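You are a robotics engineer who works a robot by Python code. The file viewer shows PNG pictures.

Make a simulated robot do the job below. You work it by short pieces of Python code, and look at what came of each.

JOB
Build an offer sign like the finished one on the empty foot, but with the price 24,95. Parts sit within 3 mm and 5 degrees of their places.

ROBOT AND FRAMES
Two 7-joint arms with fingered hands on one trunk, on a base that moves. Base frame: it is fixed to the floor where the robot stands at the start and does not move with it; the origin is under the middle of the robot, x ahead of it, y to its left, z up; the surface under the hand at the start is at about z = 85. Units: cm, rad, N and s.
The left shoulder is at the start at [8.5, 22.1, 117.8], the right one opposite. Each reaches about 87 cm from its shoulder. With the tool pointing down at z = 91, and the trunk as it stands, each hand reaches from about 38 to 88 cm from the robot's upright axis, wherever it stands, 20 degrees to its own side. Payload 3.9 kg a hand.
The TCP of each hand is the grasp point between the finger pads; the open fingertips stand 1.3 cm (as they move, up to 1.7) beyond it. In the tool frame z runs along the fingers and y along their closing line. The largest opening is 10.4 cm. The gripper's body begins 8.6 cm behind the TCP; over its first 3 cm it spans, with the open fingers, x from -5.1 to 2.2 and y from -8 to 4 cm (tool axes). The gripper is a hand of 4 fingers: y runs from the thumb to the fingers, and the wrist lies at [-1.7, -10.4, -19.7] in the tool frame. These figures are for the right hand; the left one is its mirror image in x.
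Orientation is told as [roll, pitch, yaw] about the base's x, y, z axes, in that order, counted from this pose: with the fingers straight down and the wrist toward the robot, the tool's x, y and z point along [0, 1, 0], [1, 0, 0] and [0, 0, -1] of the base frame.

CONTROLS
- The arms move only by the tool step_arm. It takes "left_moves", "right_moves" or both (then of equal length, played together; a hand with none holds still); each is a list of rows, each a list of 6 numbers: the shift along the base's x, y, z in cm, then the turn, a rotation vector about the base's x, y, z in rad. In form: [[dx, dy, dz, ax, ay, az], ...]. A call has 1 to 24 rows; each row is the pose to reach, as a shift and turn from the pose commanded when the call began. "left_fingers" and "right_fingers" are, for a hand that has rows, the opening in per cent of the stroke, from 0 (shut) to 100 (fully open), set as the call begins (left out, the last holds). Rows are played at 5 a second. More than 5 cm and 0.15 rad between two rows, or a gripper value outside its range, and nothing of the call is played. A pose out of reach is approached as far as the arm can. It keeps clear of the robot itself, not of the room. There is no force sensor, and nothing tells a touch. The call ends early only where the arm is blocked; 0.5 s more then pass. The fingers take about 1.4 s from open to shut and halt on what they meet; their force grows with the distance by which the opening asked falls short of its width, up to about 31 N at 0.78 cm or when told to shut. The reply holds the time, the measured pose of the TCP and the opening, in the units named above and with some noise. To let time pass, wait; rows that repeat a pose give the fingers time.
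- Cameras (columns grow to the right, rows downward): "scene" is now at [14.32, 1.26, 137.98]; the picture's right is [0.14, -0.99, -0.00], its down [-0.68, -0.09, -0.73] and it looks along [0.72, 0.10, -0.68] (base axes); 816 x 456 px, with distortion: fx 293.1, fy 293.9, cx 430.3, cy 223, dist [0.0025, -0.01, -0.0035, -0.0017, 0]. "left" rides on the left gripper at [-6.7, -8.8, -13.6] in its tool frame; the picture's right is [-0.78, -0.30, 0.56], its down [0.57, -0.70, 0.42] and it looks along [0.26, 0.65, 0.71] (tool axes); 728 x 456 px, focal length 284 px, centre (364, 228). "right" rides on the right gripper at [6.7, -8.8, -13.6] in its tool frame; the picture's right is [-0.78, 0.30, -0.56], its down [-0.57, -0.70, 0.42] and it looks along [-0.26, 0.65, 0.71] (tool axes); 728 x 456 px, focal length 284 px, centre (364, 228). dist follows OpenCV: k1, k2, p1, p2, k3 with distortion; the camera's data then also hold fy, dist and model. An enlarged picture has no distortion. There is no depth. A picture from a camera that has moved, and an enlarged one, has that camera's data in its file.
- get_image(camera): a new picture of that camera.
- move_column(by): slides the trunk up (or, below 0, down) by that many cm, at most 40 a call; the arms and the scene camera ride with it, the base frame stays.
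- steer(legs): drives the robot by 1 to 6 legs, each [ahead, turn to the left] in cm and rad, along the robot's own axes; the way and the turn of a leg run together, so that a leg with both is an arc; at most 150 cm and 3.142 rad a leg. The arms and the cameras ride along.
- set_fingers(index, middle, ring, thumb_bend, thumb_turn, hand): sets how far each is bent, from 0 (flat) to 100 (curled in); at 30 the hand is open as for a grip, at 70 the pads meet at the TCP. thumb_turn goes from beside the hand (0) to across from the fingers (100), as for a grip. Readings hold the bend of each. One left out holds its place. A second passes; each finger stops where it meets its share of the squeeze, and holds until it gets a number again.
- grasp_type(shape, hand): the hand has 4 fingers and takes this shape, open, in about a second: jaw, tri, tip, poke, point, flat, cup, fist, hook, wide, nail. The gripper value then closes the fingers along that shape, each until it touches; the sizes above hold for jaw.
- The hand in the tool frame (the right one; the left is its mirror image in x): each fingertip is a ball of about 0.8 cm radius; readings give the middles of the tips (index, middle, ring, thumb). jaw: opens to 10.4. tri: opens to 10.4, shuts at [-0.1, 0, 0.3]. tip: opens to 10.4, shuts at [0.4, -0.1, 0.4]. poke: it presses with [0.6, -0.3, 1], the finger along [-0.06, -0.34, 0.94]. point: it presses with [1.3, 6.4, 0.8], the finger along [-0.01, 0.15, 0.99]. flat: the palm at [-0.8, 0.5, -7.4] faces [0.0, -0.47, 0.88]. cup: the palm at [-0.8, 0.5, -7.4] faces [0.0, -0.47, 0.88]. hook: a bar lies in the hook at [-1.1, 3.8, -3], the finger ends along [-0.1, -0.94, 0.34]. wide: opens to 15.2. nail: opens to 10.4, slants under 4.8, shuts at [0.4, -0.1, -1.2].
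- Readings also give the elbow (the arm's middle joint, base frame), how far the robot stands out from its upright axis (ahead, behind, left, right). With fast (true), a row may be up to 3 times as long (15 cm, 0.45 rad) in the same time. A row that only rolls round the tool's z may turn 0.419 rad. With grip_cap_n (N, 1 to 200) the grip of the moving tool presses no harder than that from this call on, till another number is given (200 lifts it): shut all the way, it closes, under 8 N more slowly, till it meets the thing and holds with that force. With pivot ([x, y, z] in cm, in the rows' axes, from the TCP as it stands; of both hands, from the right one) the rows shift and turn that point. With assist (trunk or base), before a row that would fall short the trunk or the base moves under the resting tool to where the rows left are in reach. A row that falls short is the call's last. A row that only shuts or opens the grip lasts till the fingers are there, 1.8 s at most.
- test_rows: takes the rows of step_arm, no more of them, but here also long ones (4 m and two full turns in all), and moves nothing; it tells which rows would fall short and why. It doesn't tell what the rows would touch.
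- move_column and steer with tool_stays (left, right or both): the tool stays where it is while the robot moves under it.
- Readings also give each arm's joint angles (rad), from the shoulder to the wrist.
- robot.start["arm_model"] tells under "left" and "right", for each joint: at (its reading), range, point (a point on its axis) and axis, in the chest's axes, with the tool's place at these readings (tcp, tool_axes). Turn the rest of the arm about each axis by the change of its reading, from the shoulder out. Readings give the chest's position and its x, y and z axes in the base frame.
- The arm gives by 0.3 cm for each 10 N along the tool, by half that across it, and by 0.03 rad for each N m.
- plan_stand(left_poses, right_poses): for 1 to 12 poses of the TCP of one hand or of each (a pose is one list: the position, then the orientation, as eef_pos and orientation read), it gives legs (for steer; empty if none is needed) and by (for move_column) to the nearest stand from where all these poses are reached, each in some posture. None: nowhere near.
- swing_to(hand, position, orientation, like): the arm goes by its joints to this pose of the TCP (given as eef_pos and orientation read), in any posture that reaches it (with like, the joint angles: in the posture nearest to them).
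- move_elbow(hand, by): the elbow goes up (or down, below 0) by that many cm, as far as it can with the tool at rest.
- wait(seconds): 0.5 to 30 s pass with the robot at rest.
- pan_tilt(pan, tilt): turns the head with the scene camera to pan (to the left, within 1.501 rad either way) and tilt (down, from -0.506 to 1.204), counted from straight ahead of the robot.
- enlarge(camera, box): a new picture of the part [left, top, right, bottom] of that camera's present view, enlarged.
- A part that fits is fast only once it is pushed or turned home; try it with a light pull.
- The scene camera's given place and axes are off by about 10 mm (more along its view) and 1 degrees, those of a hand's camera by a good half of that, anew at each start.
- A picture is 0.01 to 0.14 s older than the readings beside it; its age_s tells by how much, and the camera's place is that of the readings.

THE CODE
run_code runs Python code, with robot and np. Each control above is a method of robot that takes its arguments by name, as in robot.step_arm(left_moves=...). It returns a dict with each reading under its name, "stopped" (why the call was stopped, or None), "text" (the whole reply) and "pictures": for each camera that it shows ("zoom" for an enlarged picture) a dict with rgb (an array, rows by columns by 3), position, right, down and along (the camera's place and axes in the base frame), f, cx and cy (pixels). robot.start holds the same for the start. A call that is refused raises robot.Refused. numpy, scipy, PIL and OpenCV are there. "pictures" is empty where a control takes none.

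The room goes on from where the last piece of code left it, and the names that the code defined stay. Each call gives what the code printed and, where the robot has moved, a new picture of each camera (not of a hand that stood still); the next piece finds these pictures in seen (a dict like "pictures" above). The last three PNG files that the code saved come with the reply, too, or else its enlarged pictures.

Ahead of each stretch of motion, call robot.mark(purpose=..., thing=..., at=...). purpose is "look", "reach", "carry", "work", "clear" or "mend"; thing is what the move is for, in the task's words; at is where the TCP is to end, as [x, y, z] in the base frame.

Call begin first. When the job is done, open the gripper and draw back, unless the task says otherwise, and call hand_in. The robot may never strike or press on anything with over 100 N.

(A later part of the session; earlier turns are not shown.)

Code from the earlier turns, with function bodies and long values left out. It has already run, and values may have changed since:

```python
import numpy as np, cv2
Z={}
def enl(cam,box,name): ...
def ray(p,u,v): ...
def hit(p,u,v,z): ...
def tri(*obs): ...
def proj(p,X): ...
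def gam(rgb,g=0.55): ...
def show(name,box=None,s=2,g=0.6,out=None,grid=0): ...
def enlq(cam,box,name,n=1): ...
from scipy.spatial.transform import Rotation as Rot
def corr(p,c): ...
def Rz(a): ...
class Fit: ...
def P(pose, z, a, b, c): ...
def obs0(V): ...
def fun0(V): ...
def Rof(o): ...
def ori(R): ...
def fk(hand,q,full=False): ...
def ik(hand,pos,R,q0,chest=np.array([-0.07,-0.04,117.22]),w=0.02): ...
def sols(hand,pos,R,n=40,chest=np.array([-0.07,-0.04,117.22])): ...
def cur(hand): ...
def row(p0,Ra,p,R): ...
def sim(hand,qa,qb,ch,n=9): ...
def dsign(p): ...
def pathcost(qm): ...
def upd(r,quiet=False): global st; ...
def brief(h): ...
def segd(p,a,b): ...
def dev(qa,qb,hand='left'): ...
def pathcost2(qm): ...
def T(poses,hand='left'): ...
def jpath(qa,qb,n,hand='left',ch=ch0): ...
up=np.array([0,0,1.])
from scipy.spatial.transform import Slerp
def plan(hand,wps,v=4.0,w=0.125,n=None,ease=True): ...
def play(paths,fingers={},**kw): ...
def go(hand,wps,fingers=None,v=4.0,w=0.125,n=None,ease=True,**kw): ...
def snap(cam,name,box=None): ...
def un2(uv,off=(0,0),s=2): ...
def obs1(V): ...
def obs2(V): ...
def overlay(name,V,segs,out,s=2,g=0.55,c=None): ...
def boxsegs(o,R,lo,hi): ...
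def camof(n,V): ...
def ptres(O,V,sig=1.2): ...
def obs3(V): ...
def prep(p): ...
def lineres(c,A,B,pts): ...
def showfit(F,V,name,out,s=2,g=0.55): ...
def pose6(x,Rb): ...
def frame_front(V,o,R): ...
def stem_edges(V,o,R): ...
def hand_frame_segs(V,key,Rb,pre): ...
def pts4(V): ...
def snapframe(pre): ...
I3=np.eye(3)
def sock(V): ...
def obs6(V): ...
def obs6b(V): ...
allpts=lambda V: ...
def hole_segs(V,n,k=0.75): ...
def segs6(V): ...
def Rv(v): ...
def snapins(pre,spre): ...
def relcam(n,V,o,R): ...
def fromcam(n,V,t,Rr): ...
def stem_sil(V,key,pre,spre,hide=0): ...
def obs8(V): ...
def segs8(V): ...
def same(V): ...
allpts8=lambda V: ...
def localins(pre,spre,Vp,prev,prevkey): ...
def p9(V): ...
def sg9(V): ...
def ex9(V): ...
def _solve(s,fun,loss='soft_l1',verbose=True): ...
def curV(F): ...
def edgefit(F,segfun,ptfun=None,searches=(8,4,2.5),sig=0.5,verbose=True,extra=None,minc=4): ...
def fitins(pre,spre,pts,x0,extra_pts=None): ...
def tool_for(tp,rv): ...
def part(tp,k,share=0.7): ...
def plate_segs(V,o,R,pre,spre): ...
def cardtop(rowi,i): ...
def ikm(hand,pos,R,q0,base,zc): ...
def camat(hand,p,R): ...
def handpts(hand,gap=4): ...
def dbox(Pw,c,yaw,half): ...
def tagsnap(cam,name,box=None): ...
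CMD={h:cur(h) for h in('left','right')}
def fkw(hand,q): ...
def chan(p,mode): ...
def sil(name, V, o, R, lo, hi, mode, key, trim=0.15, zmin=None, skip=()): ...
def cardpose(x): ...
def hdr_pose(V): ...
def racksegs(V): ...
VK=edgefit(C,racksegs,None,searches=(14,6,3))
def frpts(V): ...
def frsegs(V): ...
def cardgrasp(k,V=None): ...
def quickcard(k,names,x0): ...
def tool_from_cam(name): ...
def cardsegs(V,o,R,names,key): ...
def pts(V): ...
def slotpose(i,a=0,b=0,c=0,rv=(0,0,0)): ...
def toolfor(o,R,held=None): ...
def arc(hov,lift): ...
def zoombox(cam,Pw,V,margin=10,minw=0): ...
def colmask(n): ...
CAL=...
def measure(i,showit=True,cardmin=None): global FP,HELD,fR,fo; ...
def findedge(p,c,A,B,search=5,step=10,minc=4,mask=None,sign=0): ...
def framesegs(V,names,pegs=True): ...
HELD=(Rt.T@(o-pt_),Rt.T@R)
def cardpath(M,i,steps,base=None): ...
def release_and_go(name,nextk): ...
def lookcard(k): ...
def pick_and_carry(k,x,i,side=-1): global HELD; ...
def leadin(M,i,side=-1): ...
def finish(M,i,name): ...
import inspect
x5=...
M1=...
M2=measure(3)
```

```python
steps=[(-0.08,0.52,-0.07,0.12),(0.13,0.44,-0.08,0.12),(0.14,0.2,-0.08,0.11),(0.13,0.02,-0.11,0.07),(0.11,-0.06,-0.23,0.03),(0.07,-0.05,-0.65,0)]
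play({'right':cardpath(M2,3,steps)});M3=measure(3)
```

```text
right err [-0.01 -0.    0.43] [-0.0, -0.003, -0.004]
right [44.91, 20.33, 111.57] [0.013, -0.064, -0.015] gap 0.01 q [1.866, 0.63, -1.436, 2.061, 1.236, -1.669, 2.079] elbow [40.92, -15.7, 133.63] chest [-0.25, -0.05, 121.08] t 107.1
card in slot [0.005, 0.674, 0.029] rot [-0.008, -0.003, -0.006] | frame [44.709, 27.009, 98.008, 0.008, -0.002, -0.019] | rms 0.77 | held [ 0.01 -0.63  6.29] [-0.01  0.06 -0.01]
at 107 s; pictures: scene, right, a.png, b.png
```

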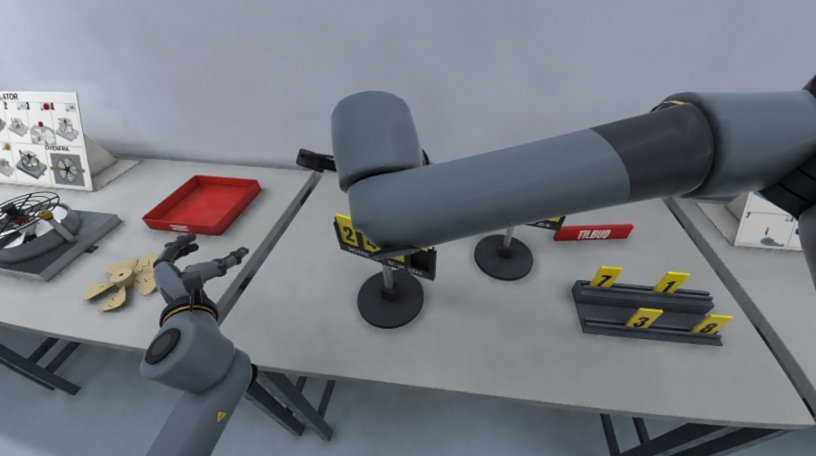

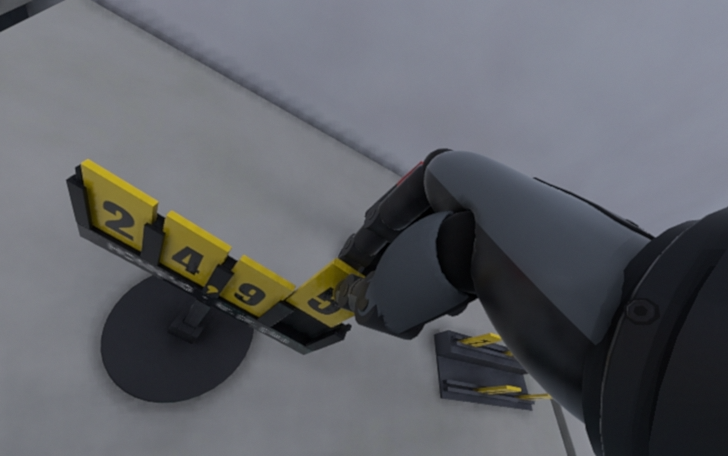

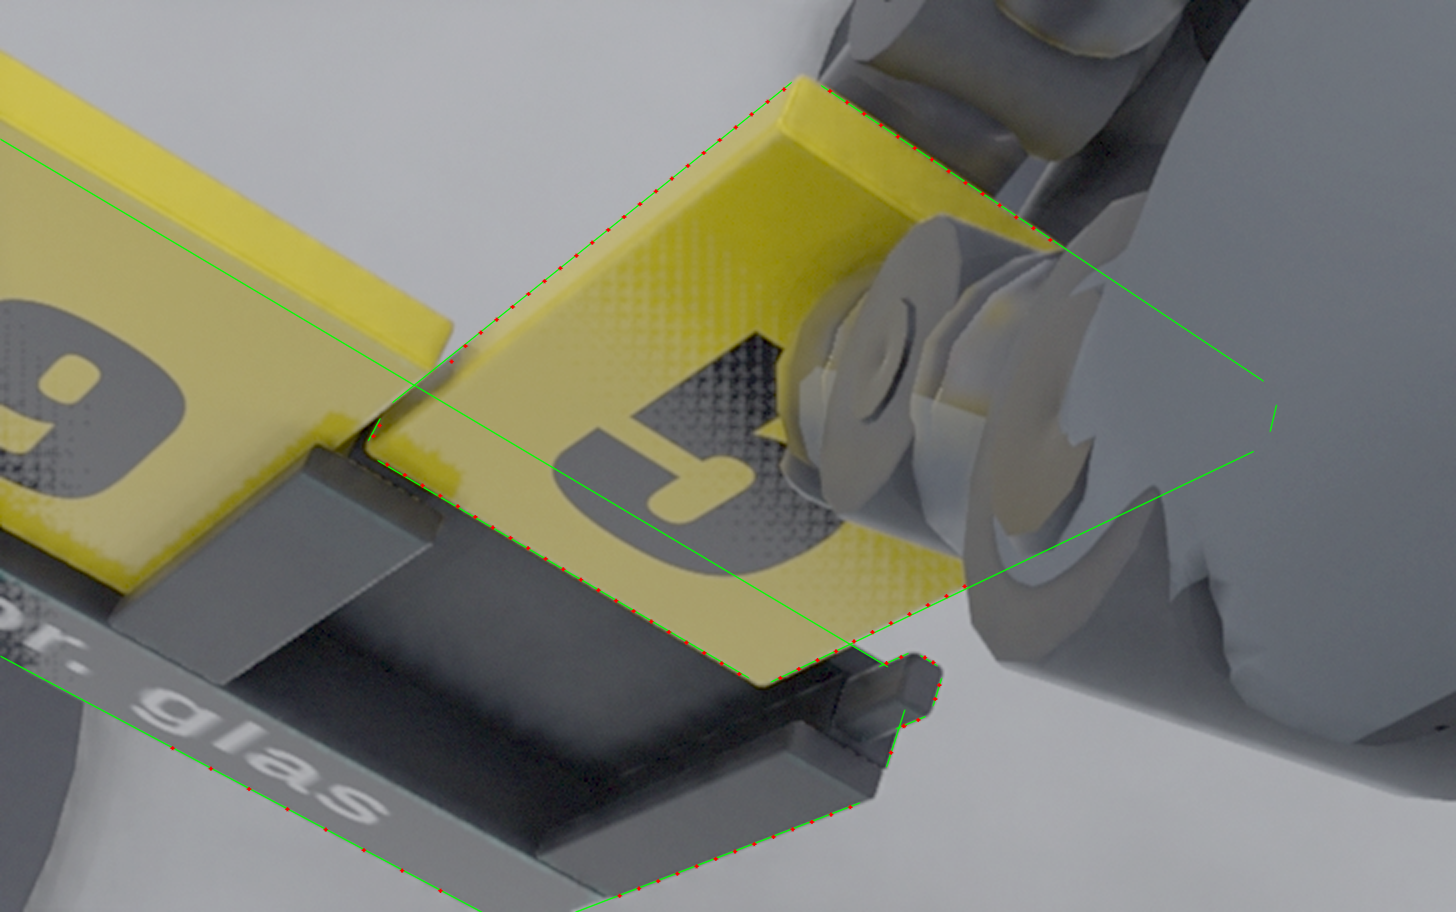

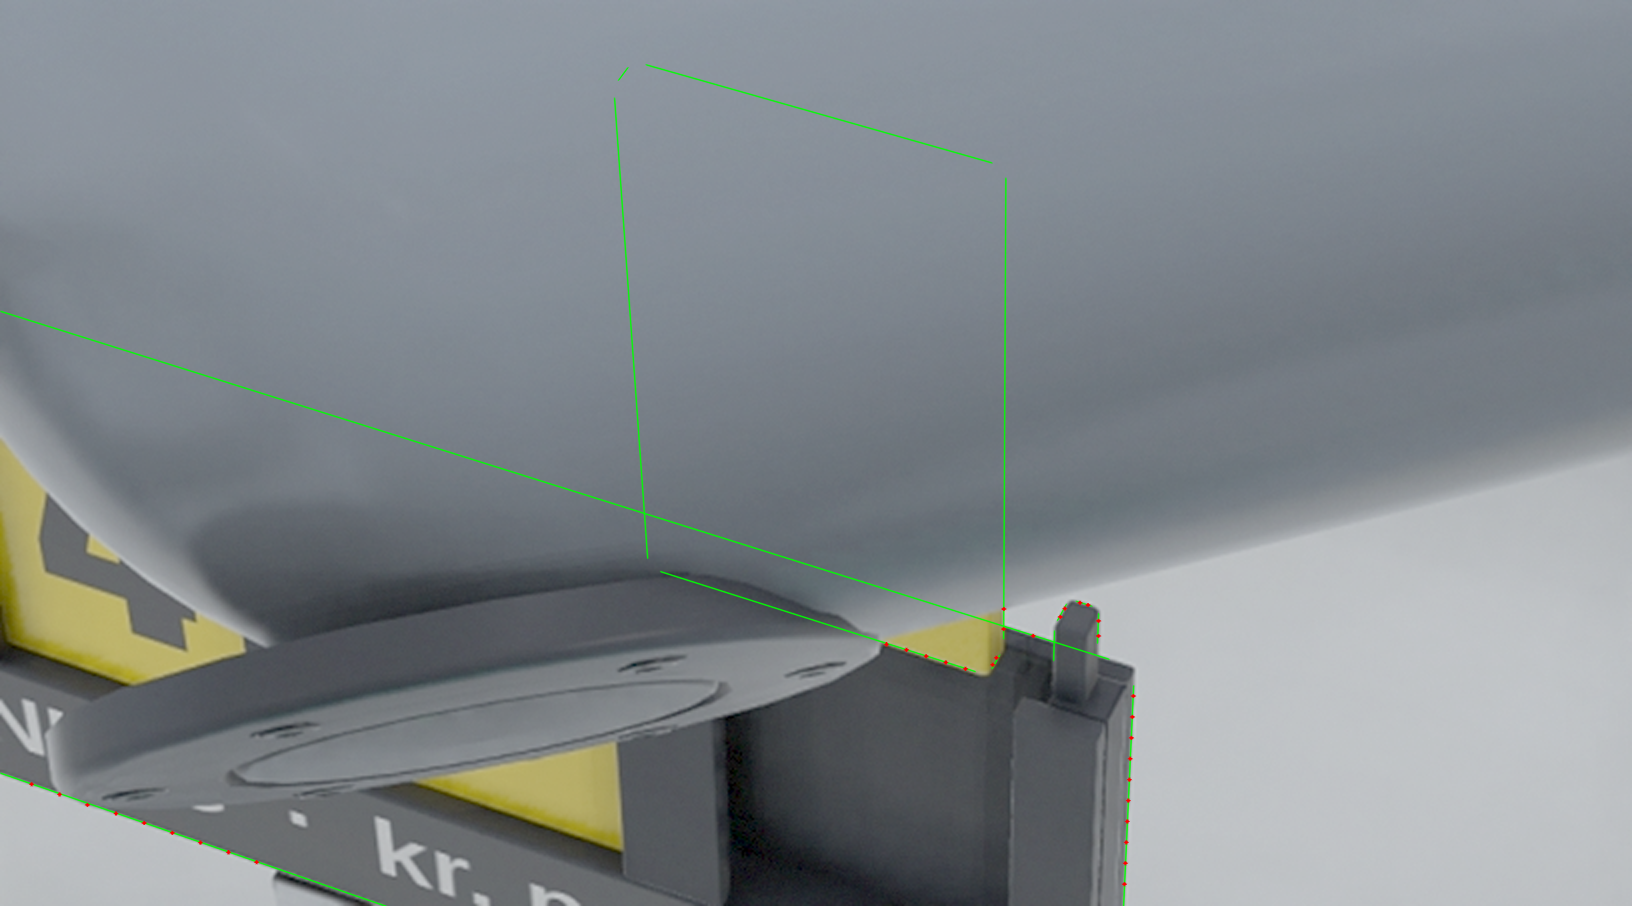

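```python
robot.mark(purpose='mend',thing='digit 5 off the divider',at=[float(a) for a in cur('right')[0]+[0,-0.9,0.2]])
play({'right':cardpath(M3,3,[(0.0,0.66,0.25,0.03),(0.0,0.55,0.22,0.09),(0.0,0.36,0.12,0.12)],base=cur('right'))});M4=measure(3)
```

```text
right err [-0.01  0.19 -0.06] [0.0, -0.001, 0.003]
right [44.89, 19.42, 111.57] [0.141, -0.063, -0.013] gap 0.01 q [1.81, 0.737, -1.422, 2.187, 1.147, -1.597, 2.157] elbow [41.44, -19.34, 133.18] chest [-0.1, 0.01, 121.11] t 107.9
card in slot [-0.023, 0.163, -0.192] rot [0.129, 0.01, -0.001] | frame [44.863, 27.344, 97.985, -0.005, -0.004, -0.019] | rms 0.69 | held [-0.04 -0.65  6.44] [-0.02  0.07 -0.02]
at 108 s; pictures: scene, right, a.png, b.png
```

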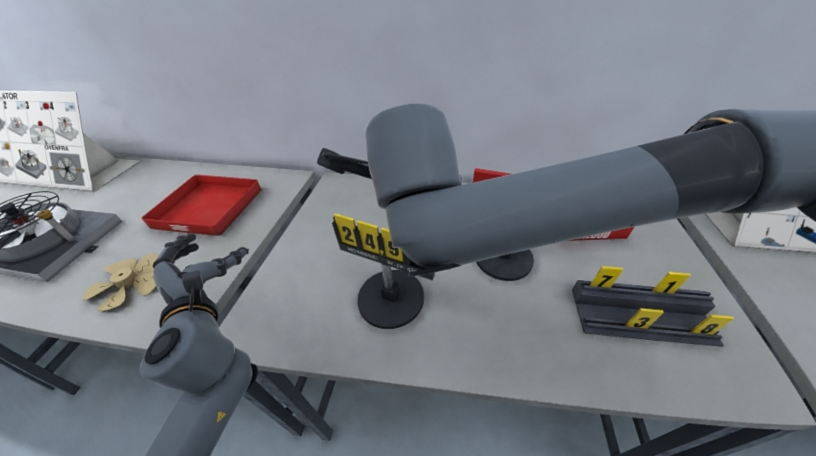

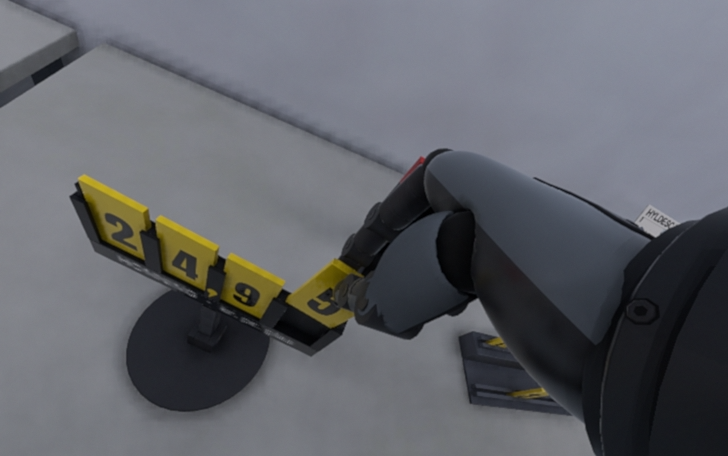

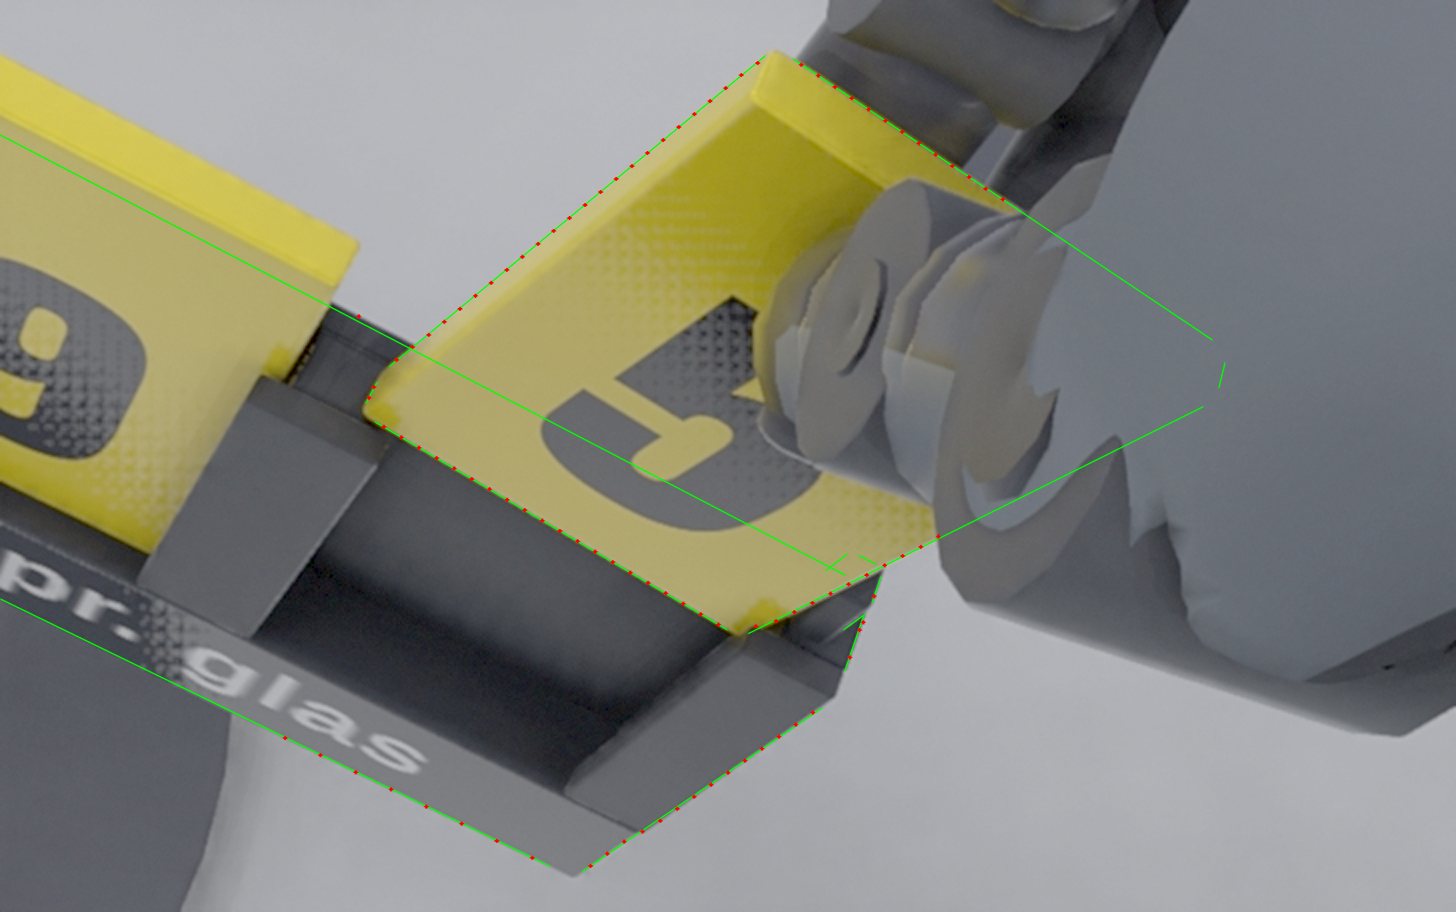

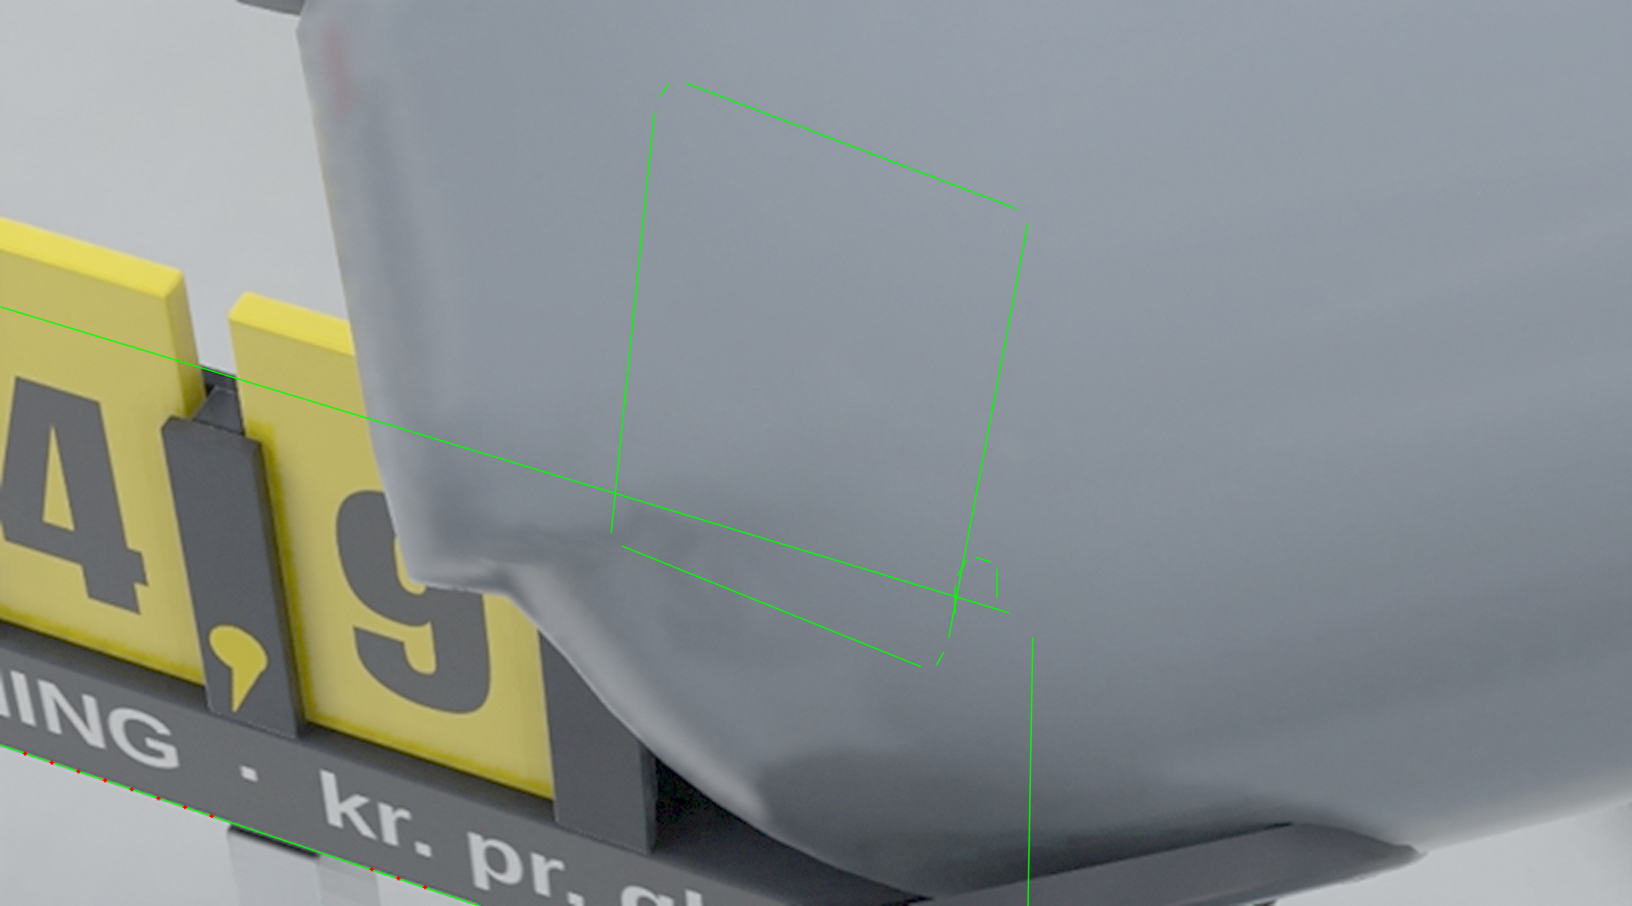

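```python
robot.mark(purpose='work',thing='digit 5 into the last slot',at=[float(a) for a in toolfor(*slotpose(3,0,0,-4.9))[0]])
steps=[(0.02,0.07,-0.05,0.09),(0.03,-0.03,-0.02,0.06),(0.03,-0.09,-0.04,0.04),(0.03,-0.08,-0.25,0.02),(0.02,-0.04,-0.55,0.0)]
play({'right':cardpath(M4,3,steps)});M5=measure(3)
```

```text
right err [-0.14 -0.04  0.06] [0.001, -0.0, 0.0]
right [44.75, 19.81, 111.39] [0.013, -0.072, -0.007] gap 0.01 q [1.857, 0.642, -1.436, 2.089, 1.22, -1.676, 2.084] elbow [40.87, -16.21, 133.78] chest [-0.1, 0.04, 121.11] t 109.7
card in slot [0.024, -0.094, -0.5] rot [-0.009, 0.001, -0.003] | frame [44.802, 27.232, 97.992, -0.002, -0.003, -0.023] | rms 0.50 | held [-0.09 -0.63  6.5 ] [-0.02  0.07 -0.02]
at 110 s; pictures: scene, right, a.png, b.png
```

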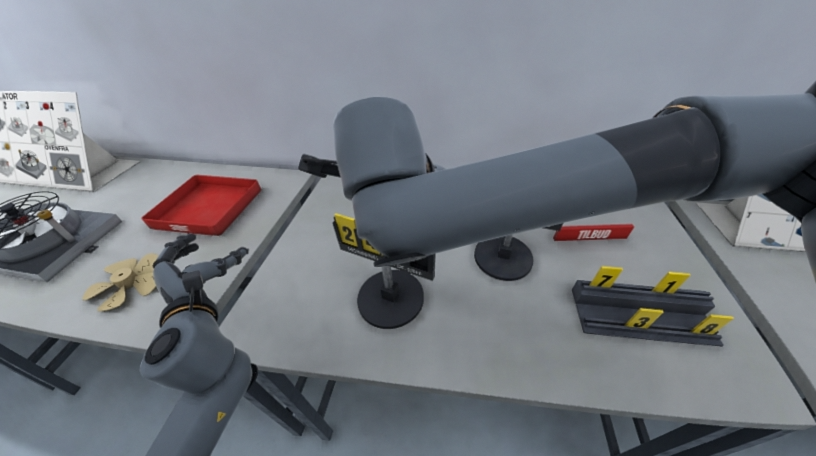

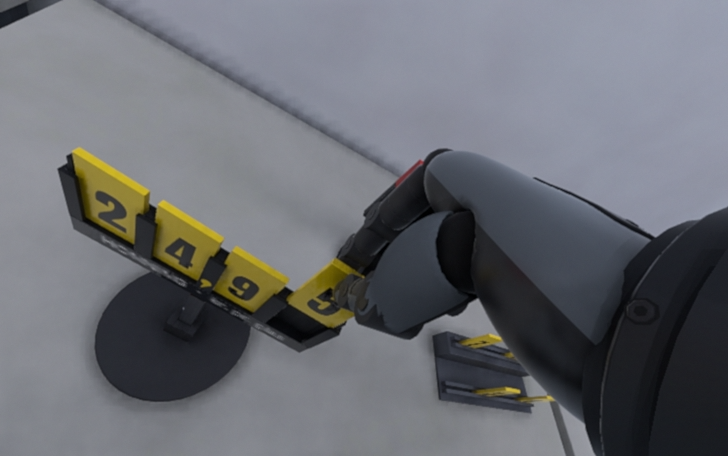

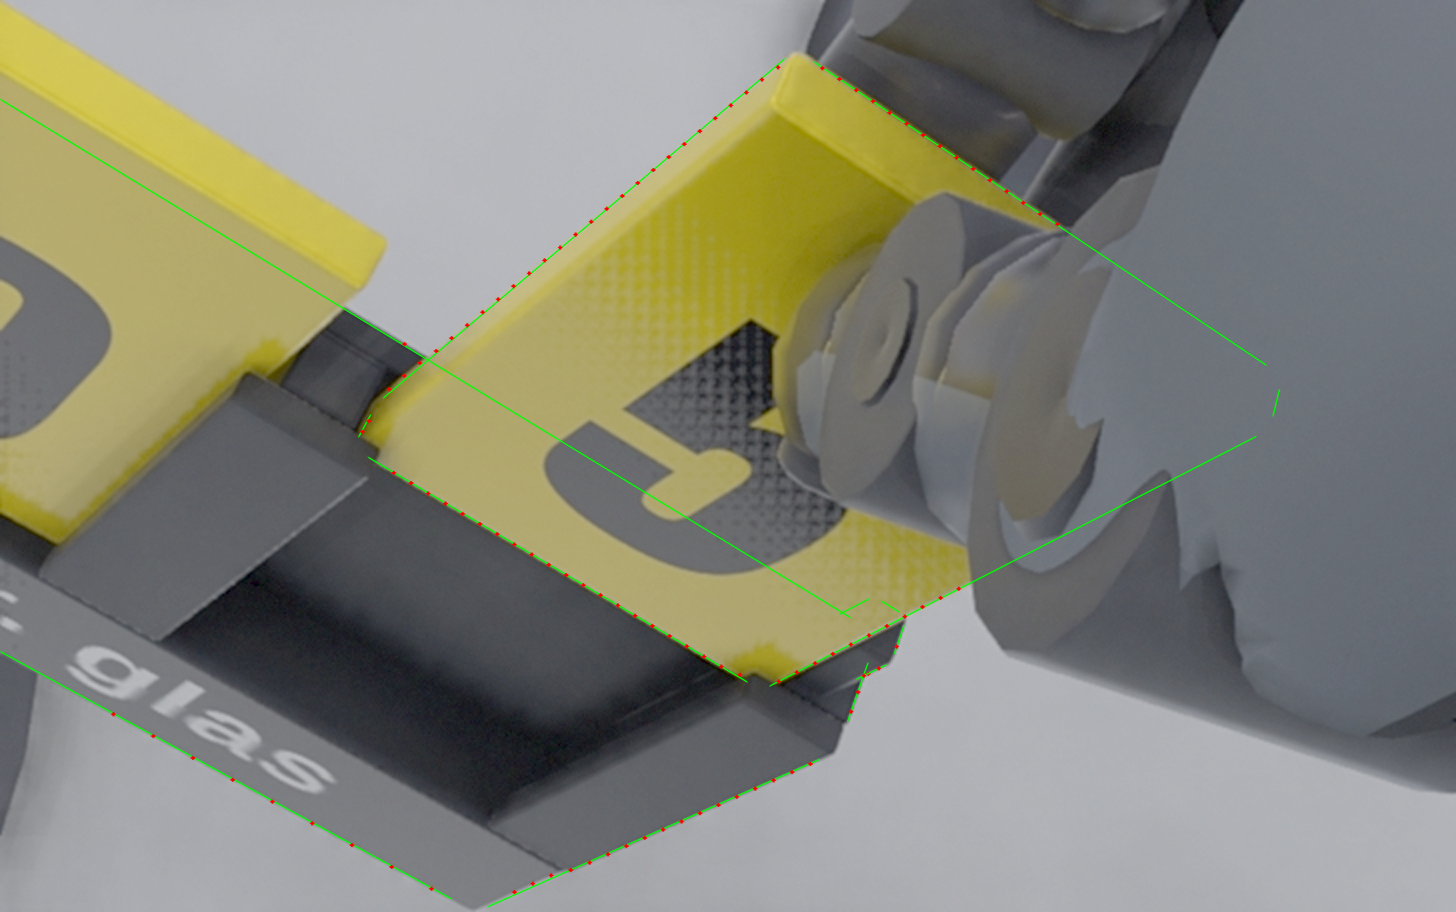

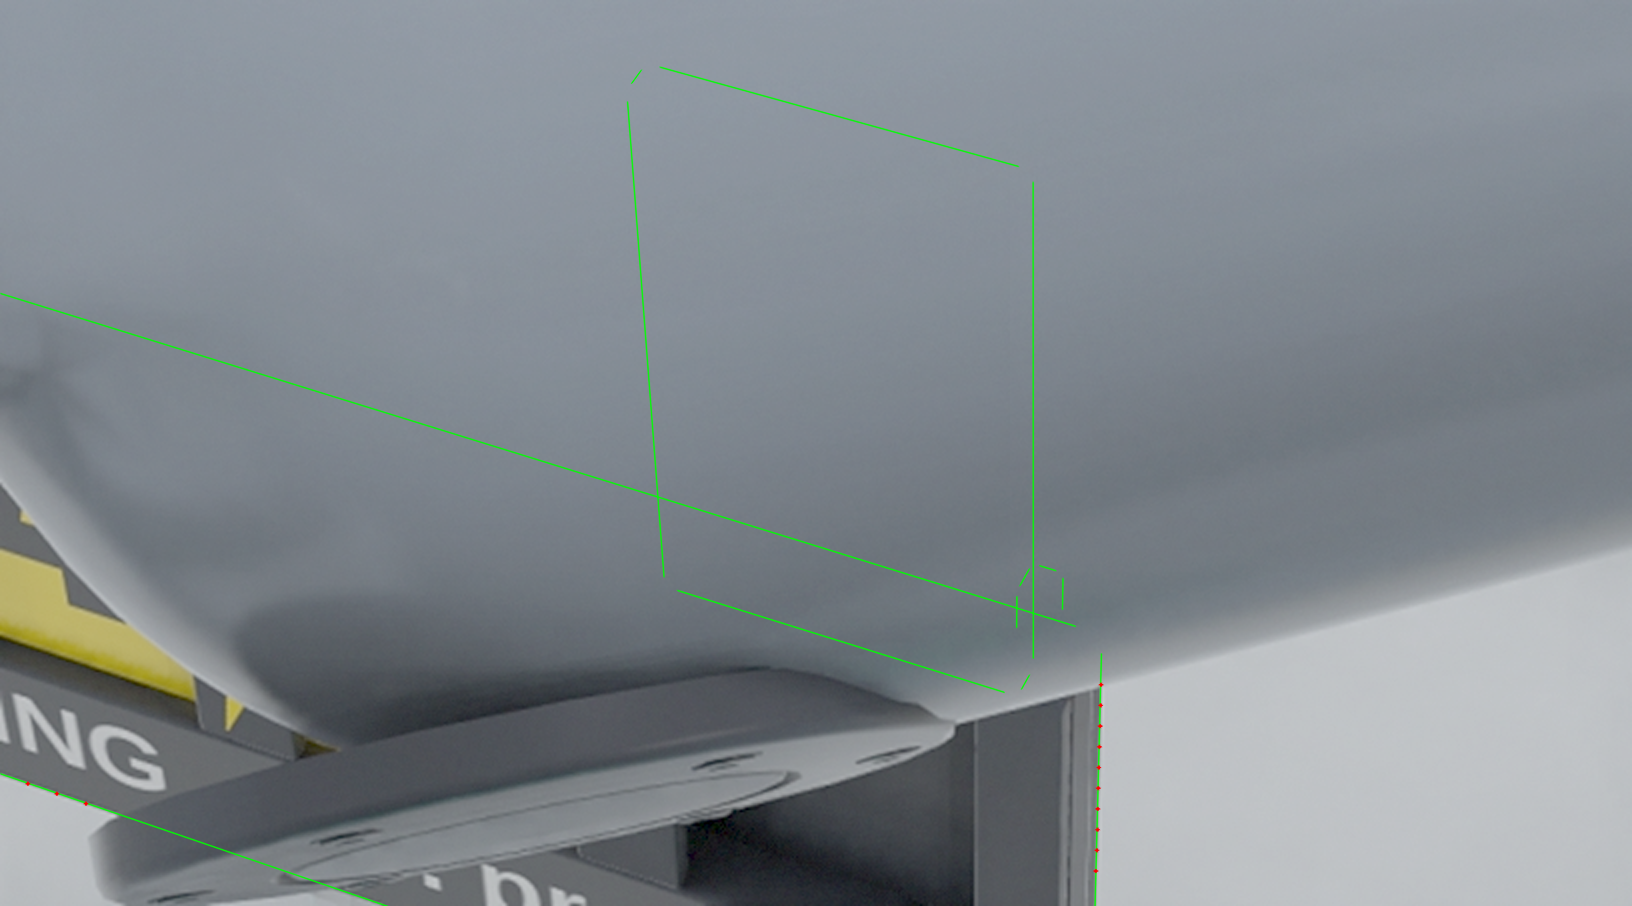

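```python
FP=np.array([44.83,27.36,97.99,-0.006,-0.002,-0.02]);fo,fR=pose6(FP,I3)
HELD=(np.array([-0.09,-0.63,6.42]),HELD[1])
ok=finish(M5,3,'5');print(ok);show('fin5',None,2,.6,'b')
if ok:
    pc,Rc=CMD['right']
    robot.mark(purpose='clear',thing='digit 5',at=[float(a) for a in pc+3.5*up])
    play({'right':[(pc,Rc),(pc+0.2*up,Rc),(pc+1.5*up,Rc),(pc+3.5*up,Rc)]},{'right':30})
    tagsnap('right','K1a',[75,150,375,385]);show('K1a',None,2,.6,'a')
    ho,hR=hdr_pose(VK);pg=ho+[0,0,4.428-1.4];Rg=Rof([0,0,0.419]);pc,Rc=CMD['right'];sl=Slerp([0,1],Rot.from_matrix([Rc,Rg]))
    wps=[(np.array([54.,6,113.]),sl(0.3).as_matrix()),(np.array([62.,-10,111.]),sl(0.6).as_matrix()),(np.array([74.,-15,103.]),sl(0.9).as_matrix()),(pg+4.2*up,Rg)]
    ptH=plan('right',wps,v=4.3)
    rr=robot.test_rows(right_moves=[row(*CMD['right'],p,R) for p,R in ptH[:22]+[ptH[-1],(pg,Rg)]]);print(len(ptH),rr['text'])
    for p,R in ptH: print(np.round(p,1),np.round(p+R@[6.7,-8.8,-13.6],1),np.round(p+R@[1.2,2.5,0.3],1))
```

```text
right err [-0.1  -0.02 -0.04] [-0.003, -0.001, 0.005]
right [44.83, 20.03, 106.87] [0.013, -0.073, 0.004] gap 0.01 q [1.808, 0.611, -1.52, 2.1, 1.129, -1.627, 2.136] elbow [41.68, -15.53, 131.73] chest [-0.01, 0.05, 121.13] t 111.2
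True
right err [-0.02 -0.07  0.13] [-0.003, -0.001, 0.005]
right [44.91, 19.98, 110.54] [0.013, -0.073, 0.004] gap 3.15 q [1.857, 0.641, -1.463, 2.093, 1.204, -1.651, 2.089] elbow [41.46, -15.87, 133.72] chest [-0.02, 0.04, 121.16] t 113.5
17 every row is in reach
right fingertips at the last pose, as now bent (base frame): [[83.9, -13.8, 87.9], [84.7, -15.6, 87.9], [82.7, -18.6, 93.7], [79.9, -16.5, 88.0]]
[ 46.5  17.8 111.2] [ 36.7  24.1 124.2] [ 49.  19. 111.]
[ 48.3  15.2 111.9] [ 38.4  21.3 124.9] [ 50.8  16.5 111.7]
[ 50.2  12.4 112.4] [ 40.1  18.2 125.6] [ 52.6  13.7 112.3]
[ 52.1   9.2 112.9] [ 42.   14.9 126. ] [ 54.5  10.7 112.7]
[ 54.1   5.9 113. ] [ 43.8  11.2 126.2] [ 56.4   7.4 112.8]
[ 55.9   2.  112.9] [ 45.6   7.1 126.1] [ 58.2   3.6 112.7]
[ 57.6  -2.3 112.5] [ 47.2   2.5 125.7] [ 59.8  -0.6 112.3]
[ 59.3  -6.3 111.9] [ 48.9  -1.8 125.2] [ 61.5  -4.6 111.7]
[ 61.4  -9.5 111.2] [ 50.9  -5.2 124.5] [ 63.6  -7.7 111. ]
[ 64.2 -11.5 110. ] [ 53.6  -7.6 123.4] [ 66.3  -9.7 109.8]
[ 67.6 -13.2 108. ] [ 56.9  -9.6 121.4] [ 69.6 -11.3 107.7]
[ 71.1 -14.4 105.4] [ 60.4 -11.2 118.9] [ 73.1 -12.4 105.2]
[ 74.1 -15.  102.9] [ 63.4 -12.1 116.4] [ 76.  -13.  102.6]
[ 76.6 -15.3 100.3] [ 65.8 -12.4 113.9] [ 78.5 -13.2 100. ]
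[ 78.8 -15.4  97.7] [ 68.  -12.7 111.2] [ 80.6 -13.3  97.4]
[ 80.6 -15.5  95. ] [ 69.9 -12.9 108.6] [ 82.4 -13.4  94.7]
[ 82.2 -15.5  92.5] [ 71.4 -13.  106.1] [ 84.  -13.4  92.2]
at 113 s; pictures: scene, right, b.png, a.png
```

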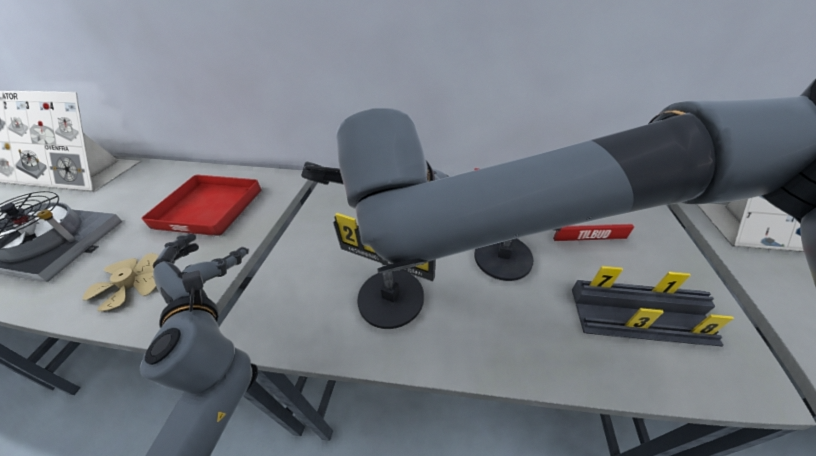

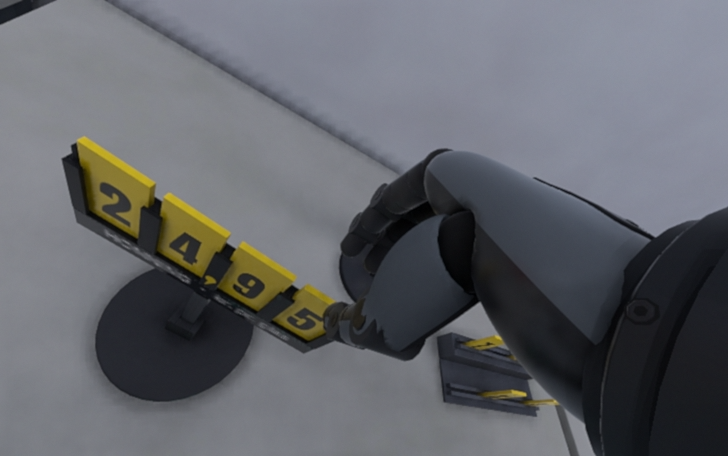

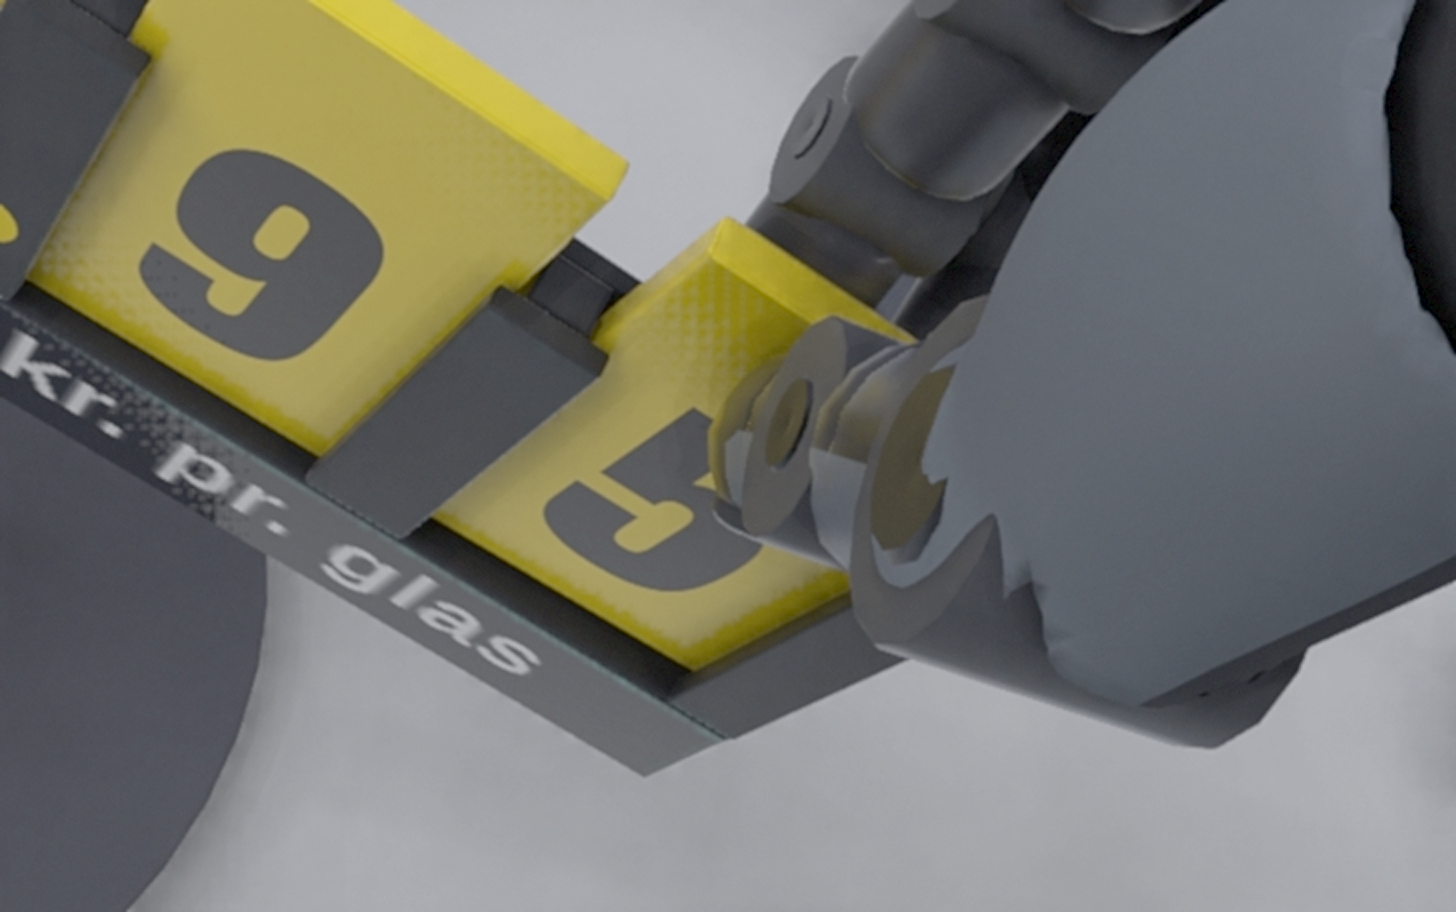

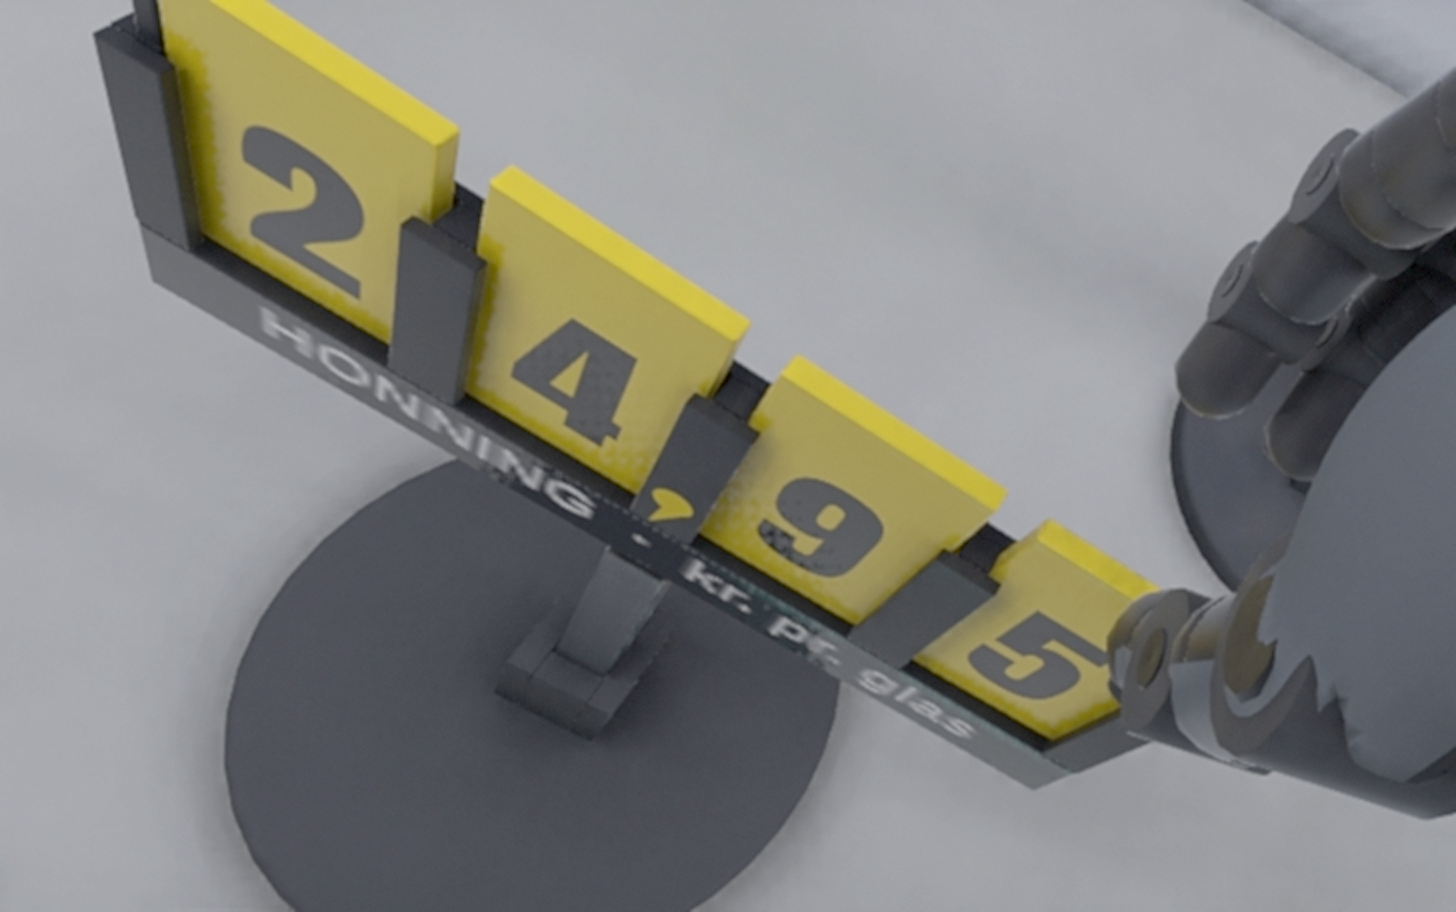

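```python
tagsnap('right','K1b',[55,125,240,275]);tagsnap('right','K1c',[190,215,360,360])
robot.mark(purpose='reach',thing='TILBUD header',at=[float(a) for a in pg])
play({'right':ptH})
p=snap('scene','K2',[322,205,447,285]);p['stop']='sK2';show('K2',None,2,.6,'a')
L,Hh,Th=VK['hdim'];Pw=[ho+hR@[0,b*L/2,c] for b in(-1,1) for c in(0,Hh)]
p=snap('scene','K2h',zoombox('scene',Pw,CAL,6));p['stop']='sK2';show('K2h',None,2,.6,'b')
p=snap('right','K3h',zoombox('right',Pw,CAL,10));p['stop']='sK3';show('K3h',None,2,.6,'c')
```

```text
right err [-0.14 -0.24  0.02] [0.005, 0.0, 0.002]
right [82.02, -15.79, 92.52] [0.005, -0.002, 0.421] gap 3.15 q [1.29, 1.028, -1.515, 1.098, 1.607, -0.62, 0.209] elbow [40.54, -30.98, 121.65] chest [-0.06, 0.0, 121.08] t 117.5
at 117 s; pictures: scene, right, a.png, b.png, c.png
```

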